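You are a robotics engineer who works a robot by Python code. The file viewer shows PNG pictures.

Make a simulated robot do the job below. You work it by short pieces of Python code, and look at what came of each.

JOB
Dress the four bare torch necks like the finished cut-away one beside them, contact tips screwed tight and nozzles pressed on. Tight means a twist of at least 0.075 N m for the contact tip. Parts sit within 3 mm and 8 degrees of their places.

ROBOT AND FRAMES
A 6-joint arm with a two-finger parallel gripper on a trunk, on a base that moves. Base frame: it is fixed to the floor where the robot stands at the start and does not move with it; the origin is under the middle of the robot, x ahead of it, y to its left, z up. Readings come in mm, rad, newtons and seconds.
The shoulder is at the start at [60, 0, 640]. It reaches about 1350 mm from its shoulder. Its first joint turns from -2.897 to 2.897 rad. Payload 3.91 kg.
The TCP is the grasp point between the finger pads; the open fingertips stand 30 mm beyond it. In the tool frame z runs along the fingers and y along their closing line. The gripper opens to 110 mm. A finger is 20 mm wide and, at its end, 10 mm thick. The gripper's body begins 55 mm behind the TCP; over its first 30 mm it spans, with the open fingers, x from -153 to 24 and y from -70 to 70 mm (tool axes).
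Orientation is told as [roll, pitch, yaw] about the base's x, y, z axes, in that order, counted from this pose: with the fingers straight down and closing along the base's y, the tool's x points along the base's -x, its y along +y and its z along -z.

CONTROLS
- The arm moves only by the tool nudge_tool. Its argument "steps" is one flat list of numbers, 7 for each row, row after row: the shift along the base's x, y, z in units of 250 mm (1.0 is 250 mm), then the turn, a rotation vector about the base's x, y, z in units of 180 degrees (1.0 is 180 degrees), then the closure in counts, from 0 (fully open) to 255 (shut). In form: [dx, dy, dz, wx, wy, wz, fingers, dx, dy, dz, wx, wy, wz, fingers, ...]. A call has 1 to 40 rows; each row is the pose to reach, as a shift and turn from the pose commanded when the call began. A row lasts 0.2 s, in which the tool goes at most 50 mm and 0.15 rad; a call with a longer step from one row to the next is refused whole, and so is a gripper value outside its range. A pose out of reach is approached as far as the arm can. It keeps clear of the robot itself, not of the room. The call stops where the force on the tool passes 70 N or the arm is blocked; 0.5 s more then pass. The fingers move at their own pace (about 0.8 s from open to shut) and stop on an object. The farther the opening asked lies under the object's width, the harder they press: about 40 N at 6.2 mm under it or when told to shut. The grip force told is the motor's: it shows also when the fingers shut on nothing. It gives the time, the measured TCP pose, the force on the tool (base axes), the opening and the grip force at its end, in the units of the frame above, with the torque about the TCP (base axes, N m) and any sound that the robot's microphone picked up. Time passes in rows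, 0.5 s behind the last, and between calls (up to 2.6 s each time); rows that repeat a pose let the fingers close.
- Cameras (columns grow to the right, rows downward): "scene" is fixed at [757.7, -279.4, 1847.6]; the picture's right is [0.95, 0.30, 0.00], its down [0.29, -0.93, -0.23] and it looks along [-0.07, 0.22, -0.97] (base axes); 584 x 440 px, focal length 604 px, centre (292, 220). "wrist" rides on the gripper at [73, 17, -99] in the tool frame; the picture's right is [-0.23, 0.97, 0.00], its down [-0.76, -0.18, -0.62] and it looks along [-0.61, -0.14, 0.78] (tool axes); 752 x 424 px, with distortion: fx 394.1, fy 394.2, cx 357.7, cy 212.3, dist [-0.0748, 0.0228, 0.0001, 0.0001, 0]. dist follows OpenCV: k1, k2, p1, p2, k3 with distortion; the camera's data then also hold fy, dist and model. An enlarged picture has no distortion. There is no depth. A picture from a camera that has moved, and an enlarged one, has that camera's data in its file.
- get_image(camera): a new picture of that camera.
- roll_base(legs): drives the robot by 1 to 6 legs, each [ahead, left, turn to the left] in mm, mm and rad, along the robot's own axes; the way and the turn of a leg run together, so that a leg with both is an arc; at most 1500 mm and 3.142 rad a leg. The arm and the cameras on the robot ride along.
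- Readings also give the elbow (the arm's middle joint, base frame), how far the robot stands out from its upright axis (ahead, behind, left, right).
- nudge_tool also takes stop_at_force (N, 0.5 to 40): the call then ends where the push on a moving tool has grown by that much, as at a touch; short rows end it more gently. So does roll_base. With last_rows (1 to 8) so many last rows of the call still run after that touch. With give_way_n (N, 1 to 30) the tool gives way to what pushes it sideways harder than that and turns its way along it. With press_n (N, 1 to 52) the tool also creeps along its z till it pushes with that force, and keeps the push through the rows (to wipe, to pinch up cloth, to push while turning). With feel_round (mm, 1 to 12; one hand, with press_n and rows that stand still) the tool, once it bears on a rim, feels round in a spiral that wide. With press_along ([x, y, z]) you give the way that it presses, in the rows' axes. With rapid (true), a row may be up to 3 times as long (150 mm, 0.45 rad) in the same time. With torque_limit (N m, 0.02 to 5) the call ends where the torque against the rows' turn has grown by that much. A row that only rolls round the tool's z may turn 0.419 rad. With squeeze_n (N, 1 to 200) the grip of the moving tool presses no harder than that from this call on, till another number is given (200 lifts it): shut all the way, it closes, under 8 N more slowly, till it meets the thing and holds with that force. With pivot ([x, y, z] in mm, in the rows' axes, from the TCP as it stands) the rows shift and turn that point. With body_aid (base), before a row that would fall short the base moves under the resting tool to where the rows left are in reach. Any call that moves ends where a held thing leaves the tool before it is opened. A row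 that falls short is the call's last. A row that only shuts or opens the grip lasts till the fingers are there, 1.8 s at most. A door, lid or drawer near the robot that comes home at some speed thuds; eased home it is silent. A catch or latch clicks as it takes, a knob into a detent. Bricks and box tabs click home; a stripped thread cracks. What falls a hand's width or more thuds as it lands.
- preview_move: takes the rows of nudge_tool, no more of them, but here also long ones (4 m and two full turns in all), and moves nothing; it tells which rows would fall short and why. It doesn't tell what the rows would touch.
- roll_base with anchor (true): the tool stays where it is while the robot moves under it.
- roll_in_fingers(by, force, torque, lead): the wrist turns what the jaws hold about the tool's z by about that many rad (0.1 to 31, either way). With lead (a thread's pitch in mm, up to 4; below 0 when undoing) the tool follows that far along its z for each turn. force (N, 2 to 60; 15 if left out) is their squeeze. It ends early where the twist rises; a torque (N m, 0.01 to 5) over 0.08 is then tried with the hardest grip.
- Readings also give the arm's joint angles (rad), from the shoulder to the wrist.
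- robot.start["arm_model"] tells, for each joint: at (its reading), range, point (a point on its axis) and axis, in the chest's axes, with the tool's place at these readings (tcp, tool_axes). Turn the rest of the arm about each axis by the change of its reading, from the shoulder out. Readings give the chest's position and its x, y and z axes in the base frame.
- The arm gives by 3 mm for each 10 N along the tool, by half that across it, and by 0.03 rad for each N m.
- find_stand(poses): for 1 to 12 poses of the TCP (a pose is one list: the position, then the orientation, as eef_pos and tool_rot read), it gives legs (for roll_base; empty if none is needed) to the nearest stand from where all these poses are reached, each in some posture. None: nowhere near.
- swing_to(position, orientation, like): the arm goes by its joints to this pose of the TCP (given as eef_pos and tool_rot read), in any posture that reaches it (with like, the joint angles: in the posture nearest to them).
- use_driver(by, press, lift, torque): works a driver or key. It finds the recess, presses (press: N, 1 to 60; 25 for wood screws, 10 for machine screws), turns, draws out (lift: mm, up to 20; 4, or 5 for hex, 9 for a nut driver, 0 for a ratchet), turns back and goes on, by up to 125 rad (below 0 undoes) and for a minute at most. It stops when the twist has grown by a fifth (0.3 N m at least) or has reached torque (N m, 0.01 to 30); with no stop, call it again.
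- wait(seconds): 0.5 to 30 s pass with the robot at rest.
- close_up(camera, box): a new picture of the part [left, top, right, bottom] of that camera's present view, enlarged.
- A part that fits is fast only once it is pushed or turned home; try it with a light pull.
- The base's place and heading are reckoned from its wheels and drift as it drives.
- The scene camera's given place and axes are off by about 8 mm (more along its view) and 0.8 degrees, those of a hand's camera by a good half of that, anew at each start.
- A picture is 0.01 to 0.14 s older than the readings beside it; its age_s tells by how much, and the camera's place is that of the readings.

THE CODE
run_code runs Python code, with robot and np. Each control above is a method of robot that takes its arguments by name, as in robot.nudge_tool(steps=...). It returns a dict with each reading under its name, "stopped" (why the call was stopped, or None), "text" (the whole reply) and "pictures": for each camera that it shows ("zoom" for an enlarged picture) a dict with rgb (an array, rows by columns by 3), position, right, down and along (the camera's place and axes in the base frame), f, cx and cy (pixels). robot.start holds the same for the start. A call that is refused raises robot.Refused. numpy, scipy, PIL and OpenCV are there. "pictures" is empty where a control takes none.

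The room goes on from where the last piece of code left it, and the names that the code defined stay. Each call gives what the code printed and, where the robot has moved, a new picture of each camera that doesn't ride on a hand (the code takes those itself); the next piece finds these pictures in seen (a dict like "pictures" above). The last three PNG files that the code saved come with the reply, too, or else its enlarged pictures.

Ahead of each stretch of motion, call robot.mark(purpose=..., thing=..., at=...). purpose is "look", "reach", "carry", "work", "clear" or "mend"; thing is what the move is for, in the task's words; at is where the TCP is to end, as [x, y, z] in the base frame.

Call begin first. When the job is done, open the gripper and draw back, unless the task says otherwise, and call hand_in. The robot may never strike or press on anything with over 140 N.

Request:
begin()

```text
The code runs in /workdir/runs/start0.
clock: 0.0
eef_pos: [521.9, 283.4, 1260.5]
tool_rot: [-0.003, 0.002, 0.0]
wrist_force: [-0.1, 0.9, -0.9]
moment: [-0.01, -0.01, -0.03]
grip_width: 110.1
grip_force: 0.1
joint angles: [-0.553, -0.007, 0.0, 1.222, 0.0, 1.927, 0.553]
elbow: [97.9, 19.4, 1234.7]
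robot x, y, heading: [-3.8, 0.7, -0.001]
stands out: [676.0, 305.0, 354.0, 305.0]
chest position: [62.0, 1.3, 639.0]
chest axes: [[1.0, 0.0, -0.0025], [0.0, 1.0, -0.001], [0.0025, 0.001, 1.0]]
at 0 s; pictures: scene
```

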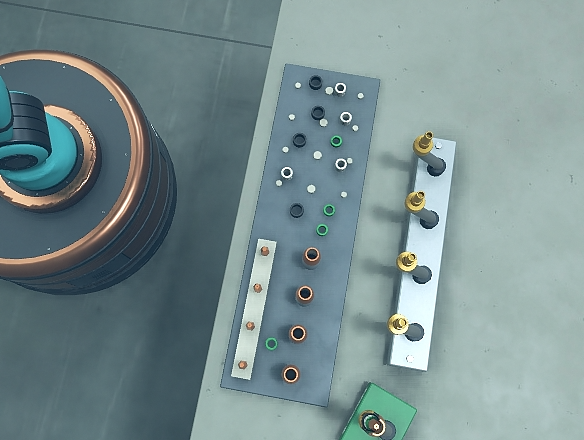

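```python
import json
from PIL import Image
print({k:v for k,v in robot.start.items() if k not in('pictures','text')})
p=robot.start['pictures']['scene']
print({k:v for k,v in p.items() if k!='rgb'})
r=robot.get_image(camera='wrist')
print(r['text'])
w=r['pictures']['wrist']
print({k:v for k,v in w.items() if k!='rgb'})
Image.fromarray(w['rgb']).save('w0.png')
r=robot.close_up(camera='scene',box=[260,55,400,195]); z=r['pictures']['zoom']; print({k:v for k,v in z.items() if k!='rgb'}, z['rgb'].shape)
Image.fromarray(z['rgb']).save('z1.png')
r=robot.close_up(camera='scene',box=[320,360,440,440]); z=r['pictures']['zoom']; print(z['rgb'].shape)
Image.fromarray(z['rgb']).save('z2.png')
```

```text
{'stopped': None, 'clock': 0.0, 'eef_pos': [521.9, 283.4, 1260.5], 'tool_rot': [-0.003, 0.002, 0.0], 'wrist_force': [-0.1, 0.9, -0.9], 'moment': [-0.01, -0.01, -0.03], 'grip_width': 110.1, 'grip_force': 0.1, 'joint angles': [-0.553, -0.007, 0.0, 1.222, 0.0, 1.927, 0.553], 'elbow': [97.9, 19.4, 1234.7], 'robot x, y, heading': [-3.8, 0.7, -0.001], 'stands out': [676.0, 305.0, 354.0, 305.0], 'chest position': [62.0, 1.3, 639.0], 'chest axes': [[1.0, 0.0, -0.0025], [0.0, 1.0, -0.001], [0.0025, 0.001, 1.0]], 'arm_model': {'at': [-0.55344, -0.00733, 0.0, 1.22138, -0.00087, 1.92632, 0.55327], 'range': [[-2.86234, 2.86234], [-1.46608, 2.05949], [0.0, 0.0], [0.03491, 2.56563], [-2.86234, 2.86234], [-2.00713, 2.00713], [-3.00197, 3.00197]], 'point': [[-1.2, -0.5, -149.3], [-1.6, -0.6, 0.7], [-3.2, -1.5, 178.5], [32.5, 20.8, 593.9], [158.1, 98.5, 698.8], [454.4, 281.6, 829.7], [454.7, 281.7, 759.7]], 'axis': [[0.0025, 0.001, -1.0], [-0.5256, 0.8507, -0.0005], [0.0, 0.0, 0.0], [-0.5256, 0.8507, -0.0005], [0.7963, 0.4922, 0.3517], [-0.5254, 0.8509, -0.0013], [0.004, 0.001, -1.0]], 'slides': [False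, False, False, False, False, False, False], 'tcp': [455.2, 281.8, 624.7], 'tool_axes': [[-1.0, 0.0002, -0.004], [0.0002, 1.0, 0.001], [0.004, 0.001, -1.0]]}}
{'position': array([ 757.7, -279.4, 1847.6]), 'right': array([0.9546, 0.2979, 0.    ]), 'down': array([ 0.2899, -0.9288, -0.2309]), 'along': array([-0.0688,  0.2204, -0.973 ]), 'f': 604.4, 'cx': 292.0, 'cy': 220.0, 'age_s': 0.085}
taken
{'position': array([ 448.7,  301.1, 1360.2]), 'right': array([ 2.267e-01,  9.740e-01, -8.000e-04]), 'down': array([ 0.762 , -0.1768,  0.6229]), 'along': array([ 0.6066, -0.1418, -0.7823]), 'f': 394.1, 'cx': 357.7, 'cy': 212.3, 'fy': 394.2, 'dist': array([-0.0748,  0.0228,  0.0001,  0.0001,  0.    ]), 'model': 'radial', 'age_s': 0.084}
{'position': array([ 757.7, -279.4, 1847.6]), 'right': array([0.9546, 0.2979, 0.    ]), 'down': array([ 0.2899, -0.9288, -0.2309]), 'along': array([-0.0688,  0.2204, -0.973 ]), 'f': 1899.7, 'cx': 172.6, 'cy': 518.6, 'age_s': 0.085} (440, 584, 3)
(440, 584, 3)
at 0 s; pictures: w0.png, z1.png, z2.png
```

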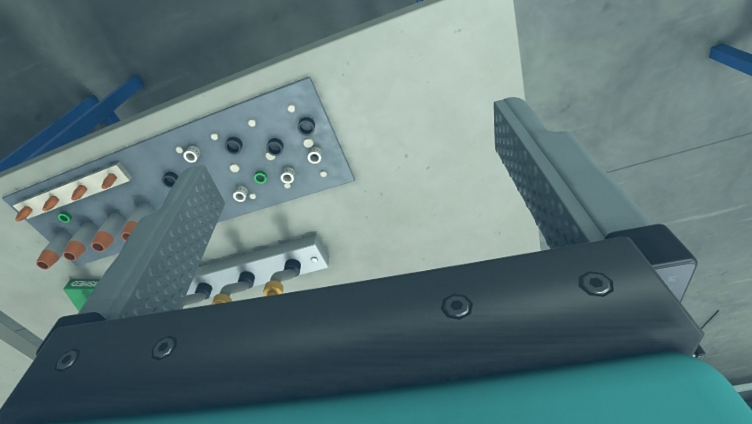

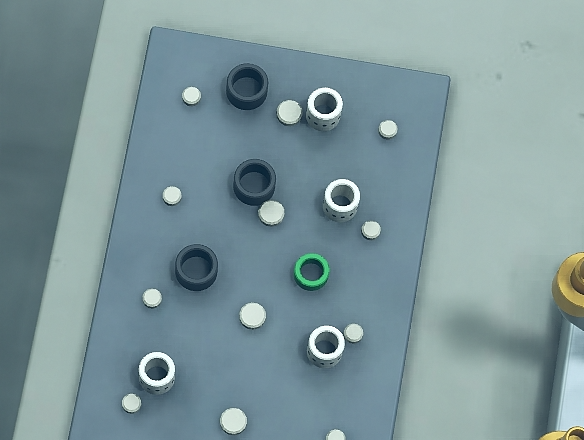

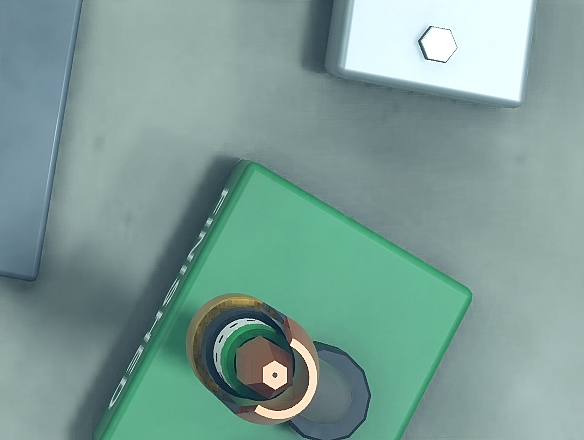

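```python
def cu(cam,box,name=None):
    r=robot.close_up(camera=cam,box=box); z=r['pictures']['zoom']
    if name: Image.fromarray(z['rgb']).save(name)
    return z
z=cu('scene',[340,390,410,440],'z1.png')
z=cu('scene',[370,115,470,240],'z2.png')
z=cu('scene',[220,230,340,400],'z3.png')
```

```text
at 0 s; pictures: z1.png, z2.png, z3.png
```

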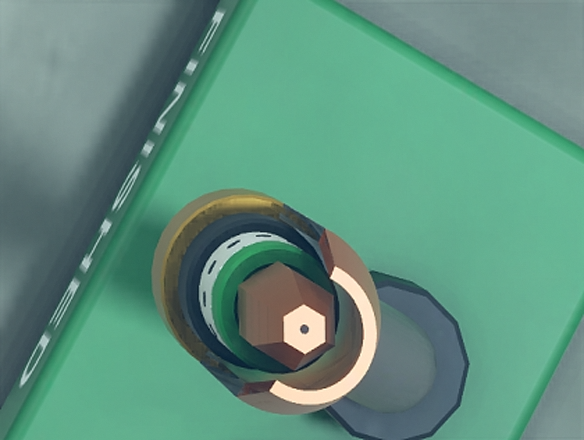

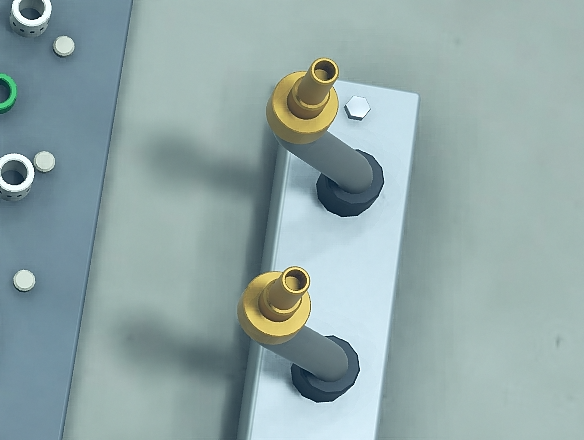

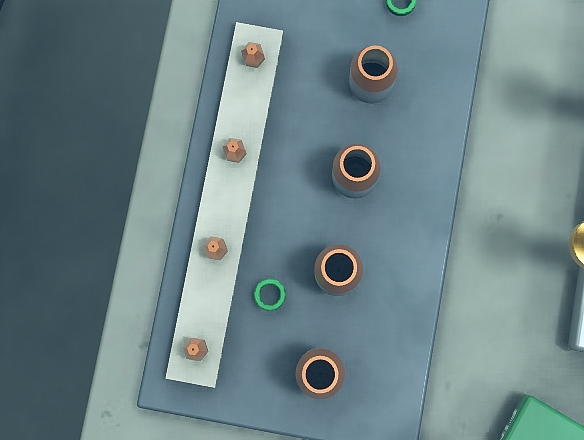

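```python
z=cu('scene',[370,240,460,380],'z1.png')
z=cu('wrist',[0,140,200,330],'z2.png')
z=cu('wrist',[150,70,360,330],'z3.png')
```

```text
at 0 s; pictures: z1.png, z2.png, z3.png
```

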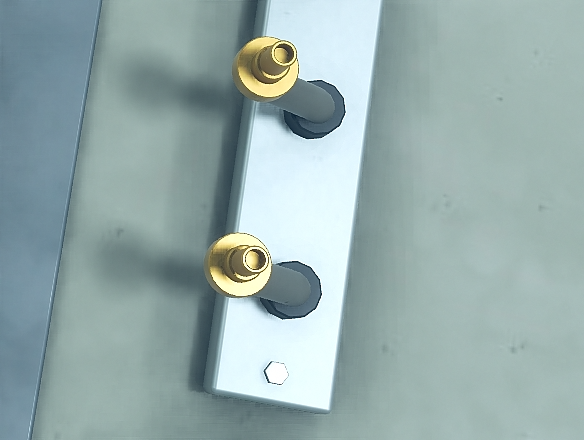

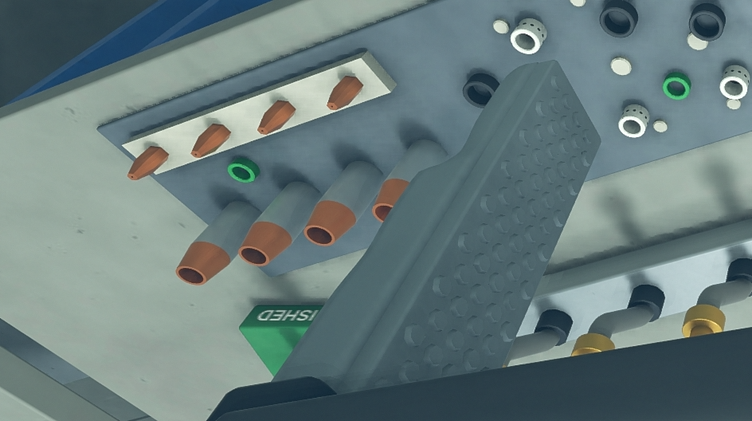

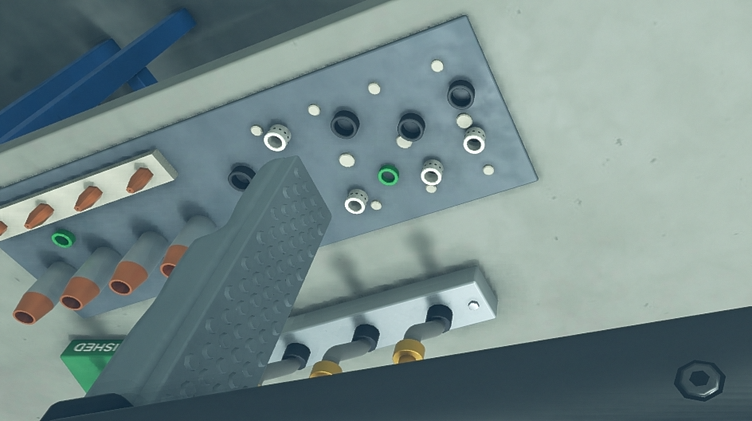

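```python
import cv2
np.set_printoptions(precision=2,suppress=True,linewidth=160)
def ray(p,u,v):
    if 'dist' in p and p.get('dist') is not None and np.any(p['dist']):
        K=np.array([[p['f'],0,p['cx']],[0,p.get('fy',p['f']),p['cy']],[0,0,1]])
        x,y=cv2.undistortPoints(np.array([[[u,v]]],float),K,np.array(p['dist']))[0,0]
    else:
        x=(u-p['cx'])/p['f']; y=(v-p['cy'])/p.get('fy',p['f'])
    d=np.array(p['along'])+x*np.array(p['right'])+y*np.array(p['down'])
    return np.array(p['position'],float),d/np.linalg.norm(d)
def tri(rays):
    A=np.zeros((3,3));b=np.zeros(3)
    for o,d in rays:
        M=np.eye(3)-np.outer(d,d);A+=M;b+=M@o
    X=np.linalg.solve(A,b)
    return X,[float(np.linalg.norm(np.cross(X-o,d))) for o,d in rays]
def onz(p,u,v,z):
    o,d=ray(p,u,v); return o+d*(z-o[2])/d[2]
S0=robot.start['pictures']['scene']; W0=w
pairs={'matTL':((286,64),(310,76)),'matTR':((381,79),(354,181)),'black1':((315.5,81.5),(306,125.5)),'white1':((340.5,88),(314.5,157.5)),'green1':((336,141),(260.5,178)),'white4':((286.5,173),(191,156)),
'noz4':((291,375),(46,261)),'green4':((271.5,344),(65,217)),'bolt':((438.5,145),(314.5,259)),'tip4':((242,365),(18,219))}
for k,(a,b) in pairs.items():
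    print(k,*tri([ray(S0,*a),ray(W0,*b)]))
z=cu('scene',[270,130,360,245],'z1.png')
z=cu('wrist',[215,110,335,210],'z2.png')
z=cu('wrist',[5,160,135,275],'z3.png')
```

```text
matTL [597.04 204.98 881.79] [1.5470736233099254, 1.5470736233100273]
matTR [761.12 223.56 884.3 ] [1.3346036117638782, 1.3346036117640296]
black1 [656.13 183.13 891.58] [0.49312876598593924, 0.4931287659859554]
white1 [701.07 181.44 897.85] [0.6997767929584378, 0.6997767929583321]
green1 [721.04  92.12 886.71] [1.611288225522963, 1.6112882255231475]
white4 [660.22  12.53 891.54] [3.1520980776678966, 3.152098077667559]
noz4 [ 763.79 -294.28  929.84] [2.909909920038225, 2.909909920037838]
green4 [ 721.07 -259.05  877.16] [3.413411768857491, 3.4134117688574923]
bolt [883.54 127.6  903.16] [1.1069446764182558, 1.106944676418275]
tip4 [ 689.44 -302.62  907.83] [3.549287207254575, 3.549287207254623]
at 0 s; pictures: z1.png, z2.png, z3.png
```

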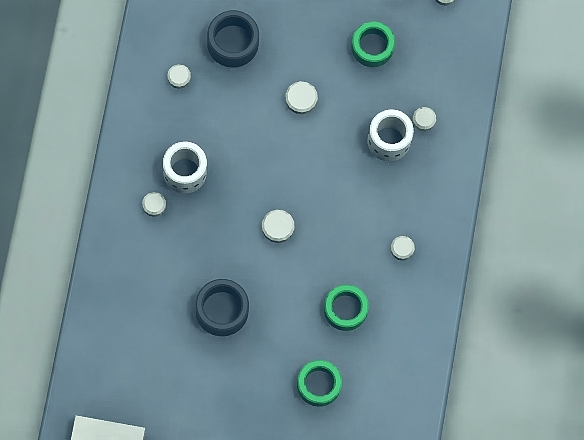

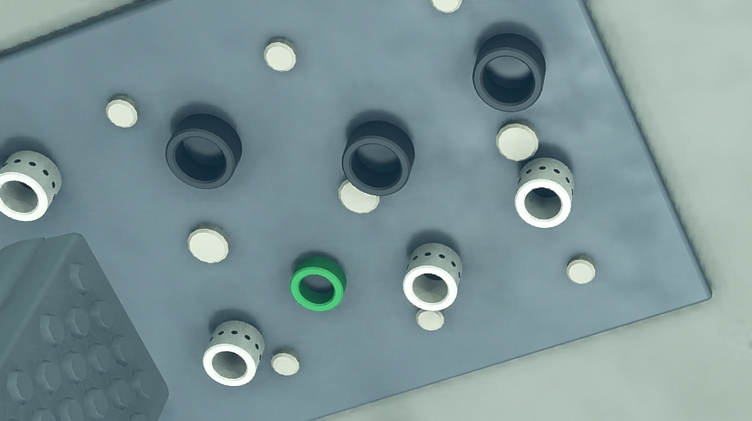

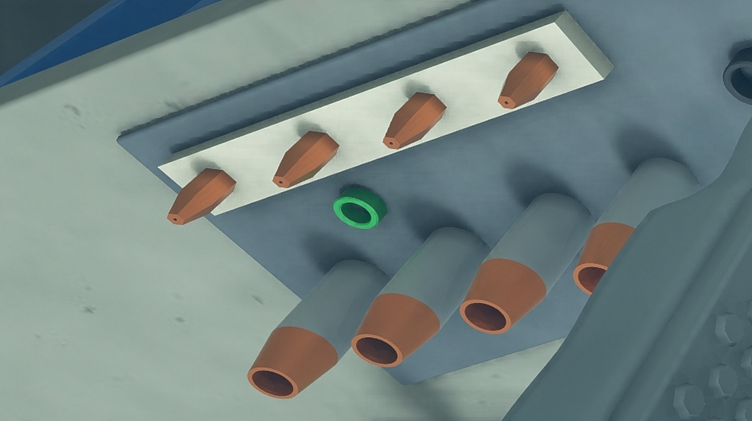

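```python
zw=cu('wrist',[190,240,300,310],'z1.png')
zs=cu('scene',[395,120,465,180],'z2.png')
zs2=cu('scene',[390,180,460,240],'z3.png')
for nm,uv,zz in [('n1',(422,145),980),('n2',(414.5,202),980),('n3',(405.5,262),980),('n4',(398,324),980),('samp',(372,425),980),('railTR',(455,141),900),('railBR',(428,370),900)]:
    print(nm,onz(S0,*uv,zz))
print(tri([ray(S0,422,145),ray(W0,274,290)]))
```

```text
n1 [850.08  87.84 980.  ]
n2 [861.91  -2.41 980.  ]
n3 [872.27 -93.61 980.  ]
n4 [ 884.92 -182.74  980.  ]
samp [ 886.34 -324.95  980.  ]
railTR [909.22 144.88 900.  ]
railBR [ 958.15 -227.05  900.  ]
(array([849.01,  84.  , 988.7 ]), [0.20203028971863085, 0.2020302897185805])
at 0 s; pictures: z1.png, z2.png, z3.png
```

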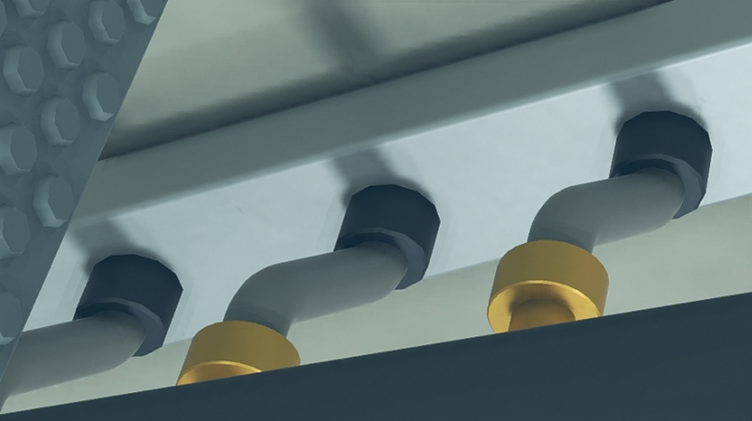

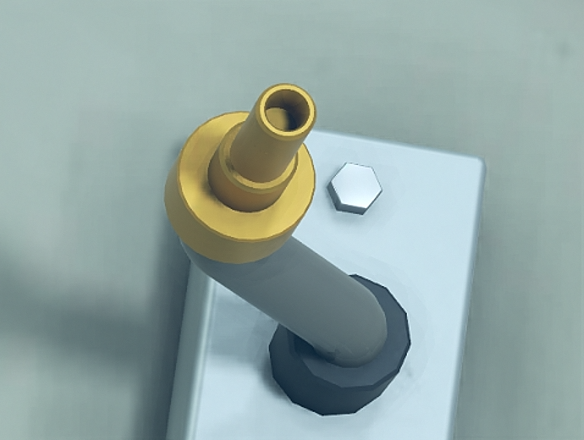

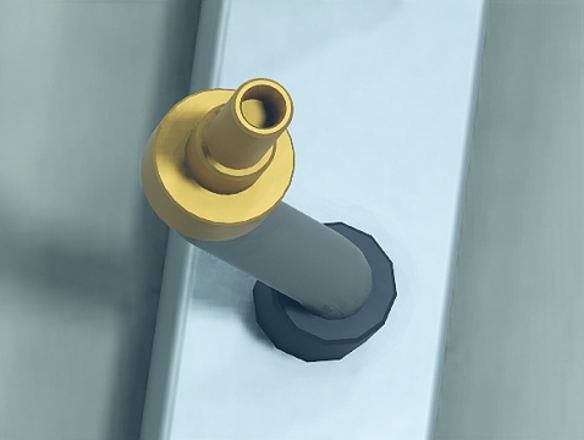

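```python
import time, pickle
from scipy.spatial.transform import Rotation as Rot
R0=np.diag([-1.,1,-1])
def Rof(rpy): return Rot.from_euler('xyz',rpy).as_matrix()@R0
def rpyof(R): return Rot.from_matrix(R@R0).as_euler('xyz')
def Ryaw(deg,pitch=0,roll=0): return Rof(np.radians([roll,pitch,deg]))
class St: pass
st=St(); st.p=np.array(robot.start['eef_pos']); st.R=Rof(robot.start['tool_rot']); st.g=0; st.last=robot.start
def cnt(wmm): return float(np.clip(255*(1-wmm/110),0,255))
def mkrows(poses):
    out=[]
    for p,R,g in poses:
        out+=list((np.array(p)-st.p)/250)+list(Rot.from_matrix(R@st.R.T).as_rotvec()/np.pi)+[float(g)]
    return [float(x) for x in out]
def line(p1,R1=None,g1=None,vmax=40,wmax=0.12,p0=None,Rs=None,g0=None,nmin=2):
    p0=st.p if p0 is None else p0; Rs=st.R if Rs is None else Rs; g0=st.g if g0 is None else g0
    R1=Rs if R1 is None else R1; g1=g0 if g1 is None else g1
    p1=np.array(p1,float); rv=Rot.from_matrix(R1@Rs.T).as_rotvec()
    n=int(max(nmin,np.ceil(1.5*max(np.linalg.norm(p1-p0)/vmax,np.linalg.norm(rv)/wmax))))
    out=[]
    for i in range(1,n+1):
        t=i/n; s=3*t*t-2*t**3
        out.append((p0+s*(p1-p0),Rot.from_rotvec(rv*s).as_matrix()@Rs,g1))
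    return out
def show(r):
    print('t',r['clock'],'pos',r['eef_pos'],'rot',r['tool_rot'],'F',r['wrist_force'],'M',r['moment'],'w',r['grip_width'],'gf',r['grip_force'],'stop',r['stopped'])
def run(poses,verbose=False,**kw):
    r=robot.nudge_tool(steps=mkrows(poses),**kw)
    st.p=np.array(poses[-1][0],float); st.R=poses[-1][1]; st.g=poses[-1][2]; st.last=r
    if verbose: print(r['text'])
    else: show(r)
    return r
pA=np.array([690,30,1140.]); RA=Ryaw(-11,-10)
pB=np.array([815,-265,1090.]); RB=Ryaw(-22,-20)
rows=line(pA,RA)+line(pB,RB,p0=pA,Rs=RA)
print(len(rows)); print(robot.preview_move(steps=mkrows(rows))['text'])
```

```text
26
every row is in reach
at 0 s; pictures: scene
```

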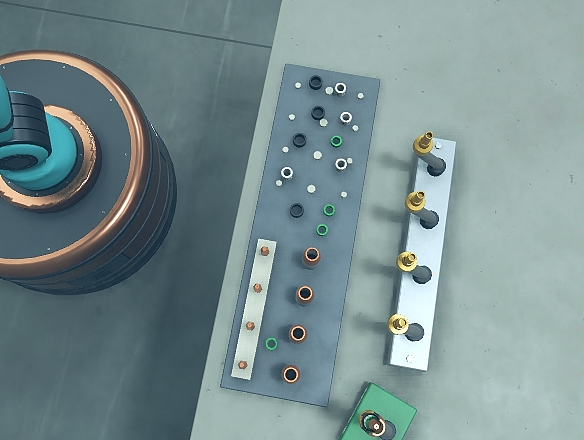

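```python
V={}
def mosaic(cam,box=None,zoom=5,name=None):
    W,H=(752,424) if cam=='wrist' else (584,440)
    if box is None: box=[0,0,W,H]
    tw,th=W/zoom,H/zoom
    nx=max(1,int(np.ceil((box[2]-box[0]-tw)/(tw*0.85)))+1); ny=max(1,int(np.ceil((box[3]-box[1]-th)/(th*0.85)))+1)
    tiles=[]
    for y in np.linspace(box[1],max(box[1],box[3]-th),ny):
        for x in np.linspace(box[0],max(box[0],box[2]-tw),nx):
            x=min(x,W-tw); y=min(y,H-th)
            r=robot.close_up(camera=cam,box=[int(round(x)),int(round(y)),int(round(x+tw)),int(round(y+th))])
            tiles.append(r['pictures']['zoom'])
    F=(394.1 if cam=='wrist' else 604.4)*zoom
    x0=min((0-t['cx'])/t['f'] for t in tiles); x1=max((t['rgb'].shape[1]-t['cx'])/t['f'] for t in tiles)
    y0=min((0-t['cy'])/t['f'] for t in tiles); y1=max((t['rgb'].shape[0]-t['cy'])/t['f'] for t in tiles)
    cx,cy=-x0*F,-y0*F; Wm,Hm=int((x1-x0)*F),int((y1-y0)*F)
    acc=np.zeros((Hm,Wm,3),np.float32); wt=np.zeros((Hm,Wm),np.float32)
    for t in tiles:
        s=F/t['f']; M=np.array([[s,0,cx-s*t['cx']],[0,s,cy-s*t['cy']]])
        h,w_=t['rgb'].shape[:2]
        wy=np.minimum(np.arange(h),np.arange(h)[::-1]); wx=np.minimum(np.arange(w_),np.arange(w_)[::-1])
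        m=np.clip(np.minimum(wy[:,None],wx[None,:])-1,0,20).astype(np.float32)
        mw=cv2.warpAffine(m,M,(Wm,Hm))
        acc+=cv2.warpAffine(t['rgb'].astype(np.float32),M,(Wm,Hm),flags=cv2.INTER_CUBIC,borderMode=cv2.BORDER_REPLICATE)*mw[...,None]; wt+=mw
    img=np.clip(acc/np.maximum(wt,1e-6)[...,None],0,255).astype(np.uint8)
    t=tiles[0]
    out=dict(rgb=img,position=t['position'],right=t['right'],down=t['down'],along=t['along'],f=F,cx=cx,cy=cy,cam=cam,p=np.array(st.last['eef_pos']),R=Rof(st.last['tool_rot']),tiles=[{k:v for k,v in t.items() if k!='rgb'} for t in tiles])
    if name: V[name]=out
    return out
def save(v,fn,box=None,scale=None):
    im=v['rgb'] if isinstance(v,dict) else v
    if box is not None: im=im[max(0,box[1]):box[3],max(0,box[0]):box[2]]
    if scale is None: scale=min(1,1400/im.shape[1],1400/im.shape[0])
    if scale!=1: im=cv2.resize(im,None,fx=scale,fy=scale,interpolation=cv2.INTER_AREA if scale<1 else cv2.INTER_CUBIC)
    Image.fromarray(im).save(fn); return scale
t0=time.time()
m=mosaic('scene',[210,50,470,440],6,'S0'); print(m['rgb'].shape,len(m['tiles']),time.time()-t0)
m2=mosaic('wrist',[0,60,370,340],5,'W0'); print(m2['rgb'].shape,len(m2['tiles']),time.time()-t0)
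print(m2['tiles'][0],m2['tiles'][-1])
print(save(m,'a.png'),save(m2,'b.png'))
```

```text
(2342, 1567, 3) 21 20.598007678985596
(1484, 1964, 3) 12 32.06094455718994
{'position': array([ 448.7,  301.1, 1360.2]), 'right': array([ 0.23,  0.97, -0.  ]), 'down': array([ 0.76, -0.18,  0.62]), 'along': array([ 0.61, -0.14, -0.78]), 'f': 1784.2, 'cx': 1713.1, 'cy': 730.7, 'age_s': 0.084} {'position': array([ 448.7,  301.1, 1360.2]), 'right': array([ 0.23,  0.97, -0.  ]), 'down': array([ 0.76, -0.18,  0.62]), 'along': array([ 0.61, -0.14, -0.78]), 'f': 1904.1, 'cx': 684.3, 'cy': -206.5, 'age_s': 0.084}
0.5977796754910333 0.7128309572301426
at 0 s; pictures: a.png, b.png
```

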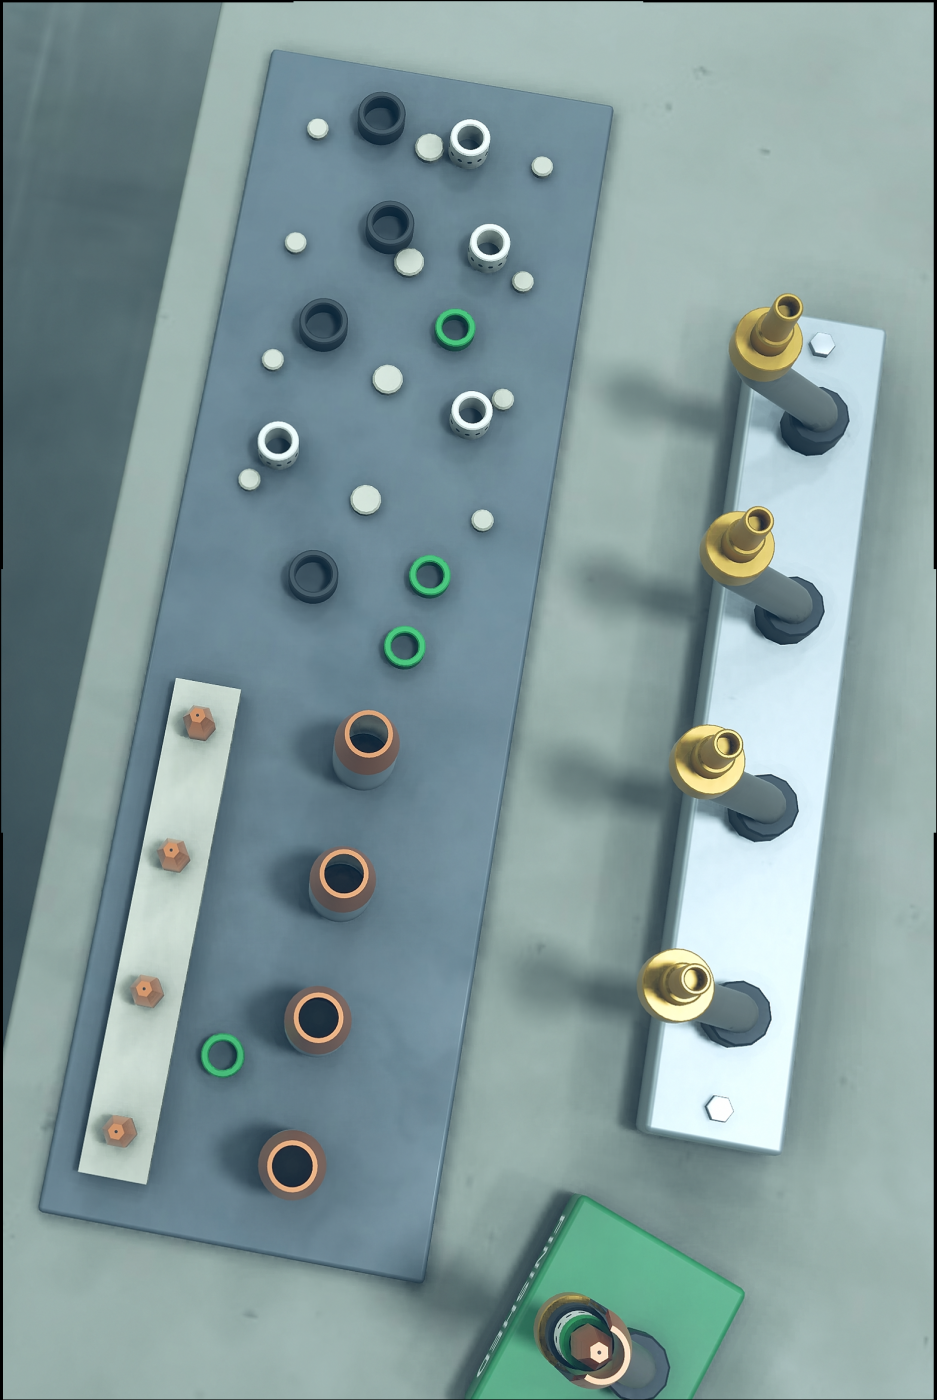

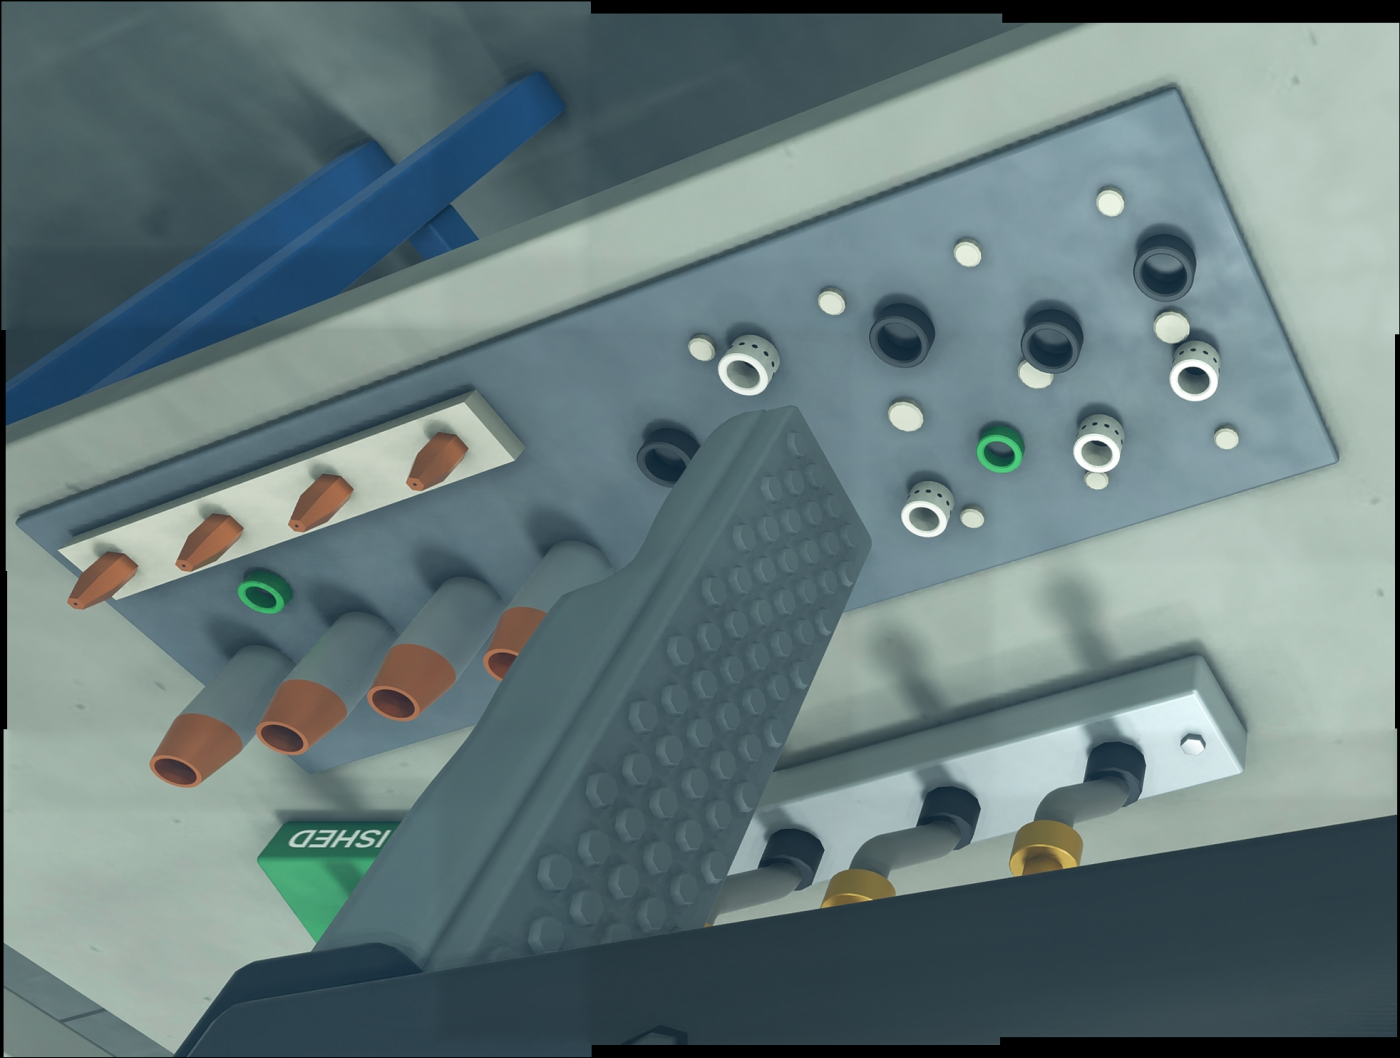

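```python
robot.mark(purpose='look',thing='finished cut-away torch neck',at=[float(x) for x in pB])
r=run(line(pA,RA),verbose=True); print(r['pictures'].keys())
m=mosaic('wrist',[0,0,752,340],4,'WA'); print(save(m,'a.png'))
```

```text
clock: 3.9
eef_pos: [687.1, 30.6, 1140.5]
tool_rot: [0.005, -0.173, -0.194]
wrist_force: [-0.6, -1.2, 0.0]
moment: [0.0, -0.02, 0.03]
grip_width: 110.1
grip_force: 0.1
joint angles: [-0.061, 0.01, 0.0, 1.438, -0.04, 1.522, 0.251]
elbow: [111.3, 2.2, 1231.9]
joints allow a turn about the tool's z of: [2.618, -3.142]
robot x, y, heading: [-3.8, 0.7, -0.001]
stands out: [826.0, 305.0, 305.0, 305.0]
chest position: [62.4, 0.8, 639.0]
chest axes: [[1.0, 0.0, -0.0031], [0.0, 1.0, -0.0001], [0.0031, 0.0001, 1.0]]
dict_keys([])
0.4369538077403246
at 4 s; pictures: scene, a.png
```

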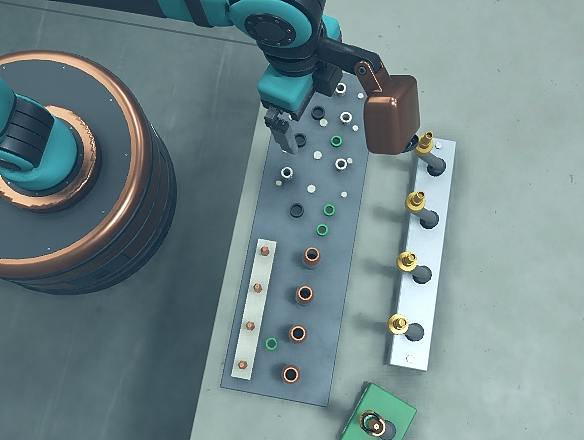

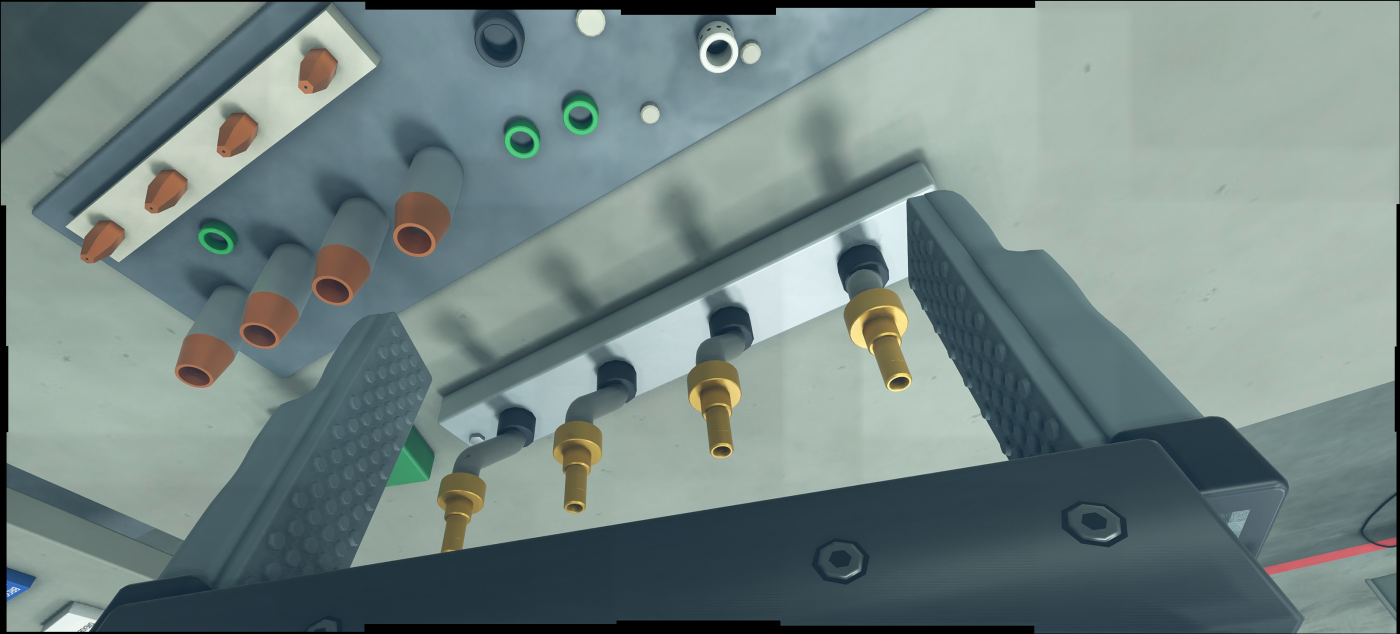

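```python
z=cu('scene',[220,0,440,170],'z1.png')
save(V['WA'],'b.png',[950,500,2200,1300],1.1)
m=mosaic('scene',[240,60,330,170],6,'SA'); save(m,'c.png')
```

```text
at 4 s; pictures: z1.png, b.png, c.png
```

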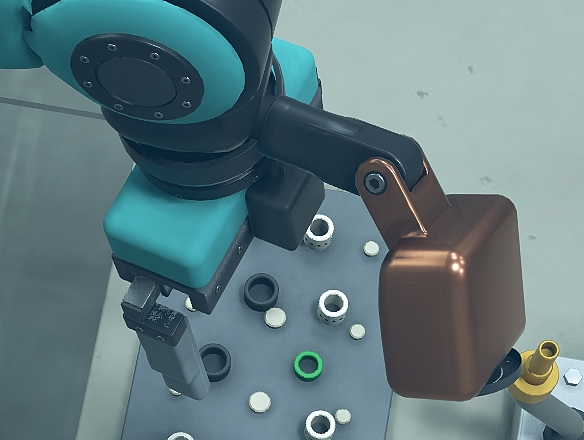

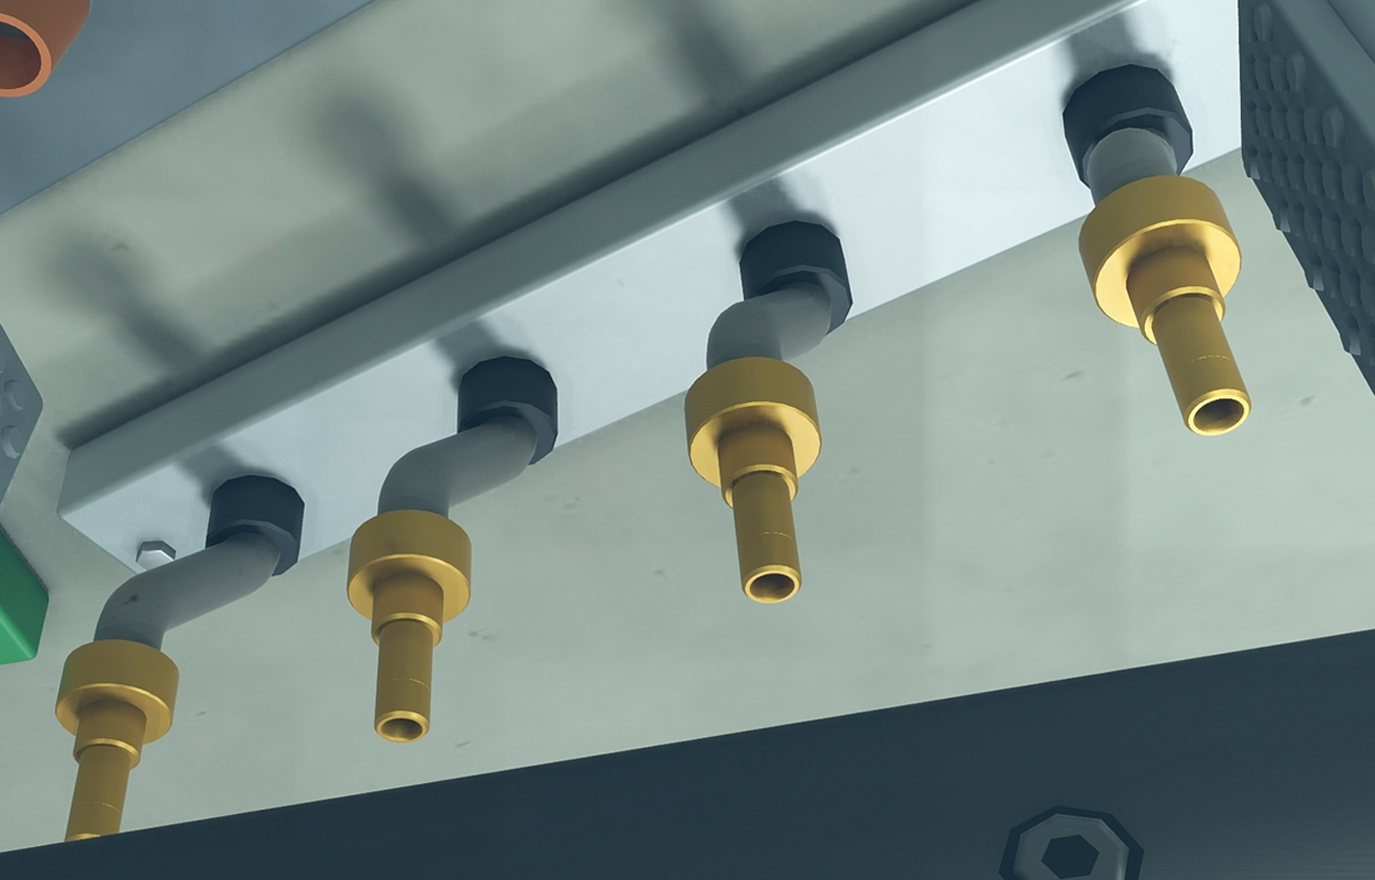

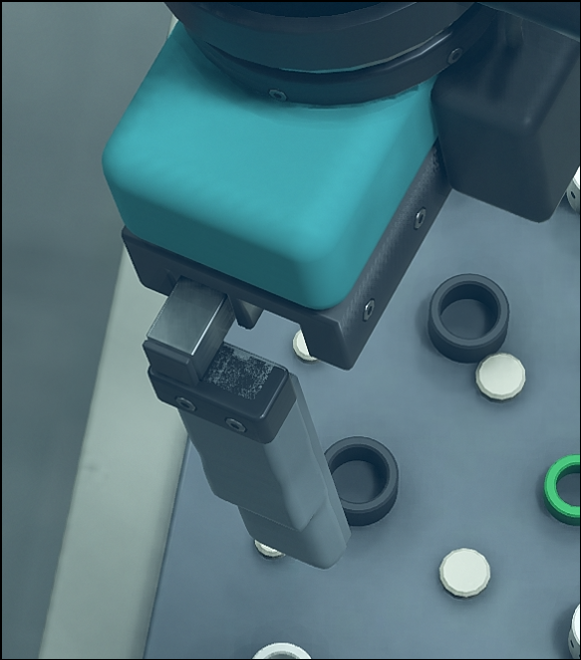

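```python
r=run(line(pB,RB))
m=mosaic('wrist',[100,0,752,340],5,'WB'); print(save(m,'a.png'),m['rgb'].shape)
```

```text
t 7.6 pos [813.8, -265.9, 1091.7] rot [0.002, -0.347, -0.381] F [-0.4, -0.8, -0.1] M [0.01, 0.01, -0.01] w 110.1 gf 0.1 stop None
0.40404040404040403 (1812, 3465, 3)
at 8 s; pictures: scene, a.png
```

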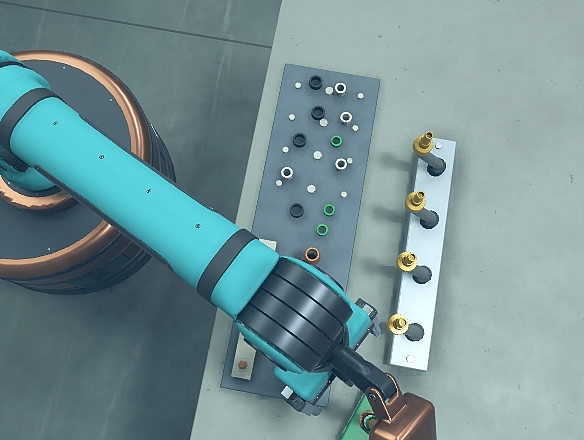

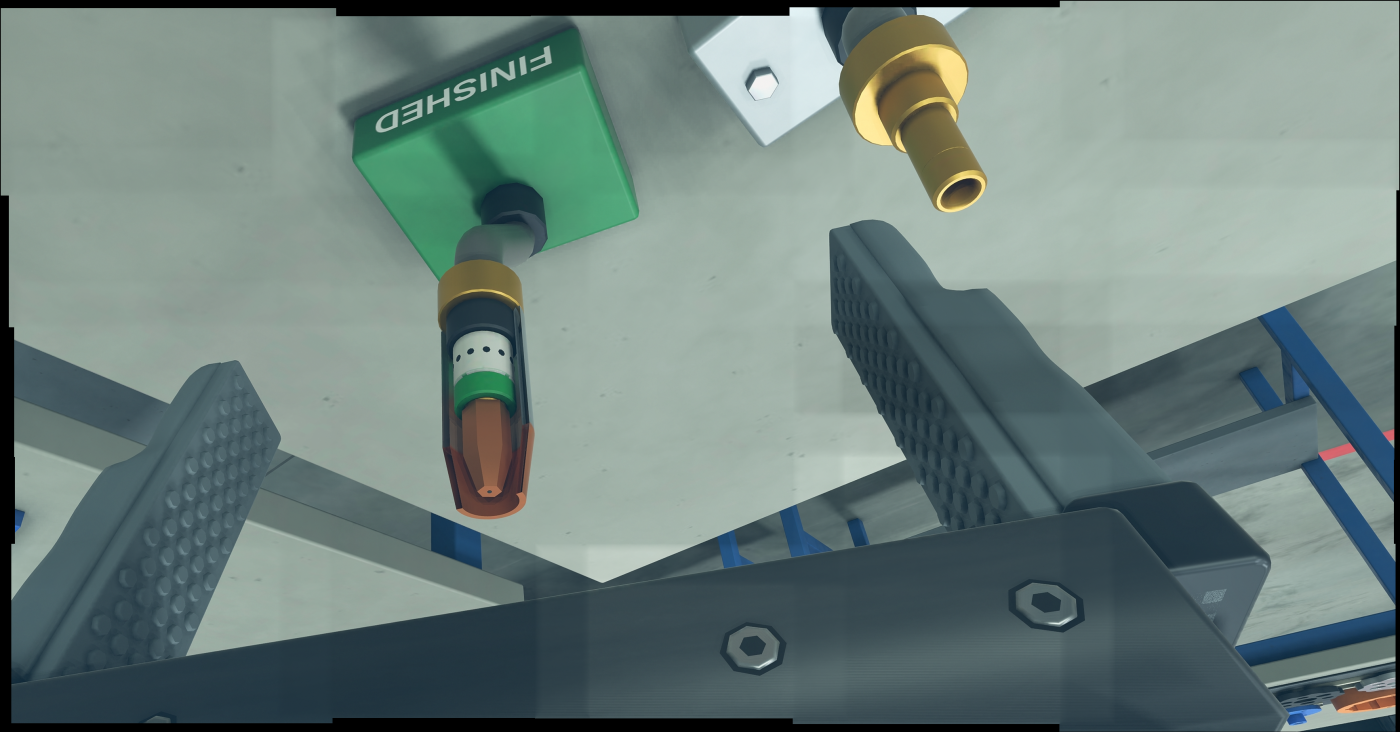

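```python
save(V['WB'],'a.png',[950,560,1450,1340],1.8)
save(V['WB'],'b.png',[2000,0,2550,600],2)
save(V['W0'],'c.png',[1200,300,1800,780],2)
```

```text
at 8 s; pictures: a.png, b.png, c.png
```

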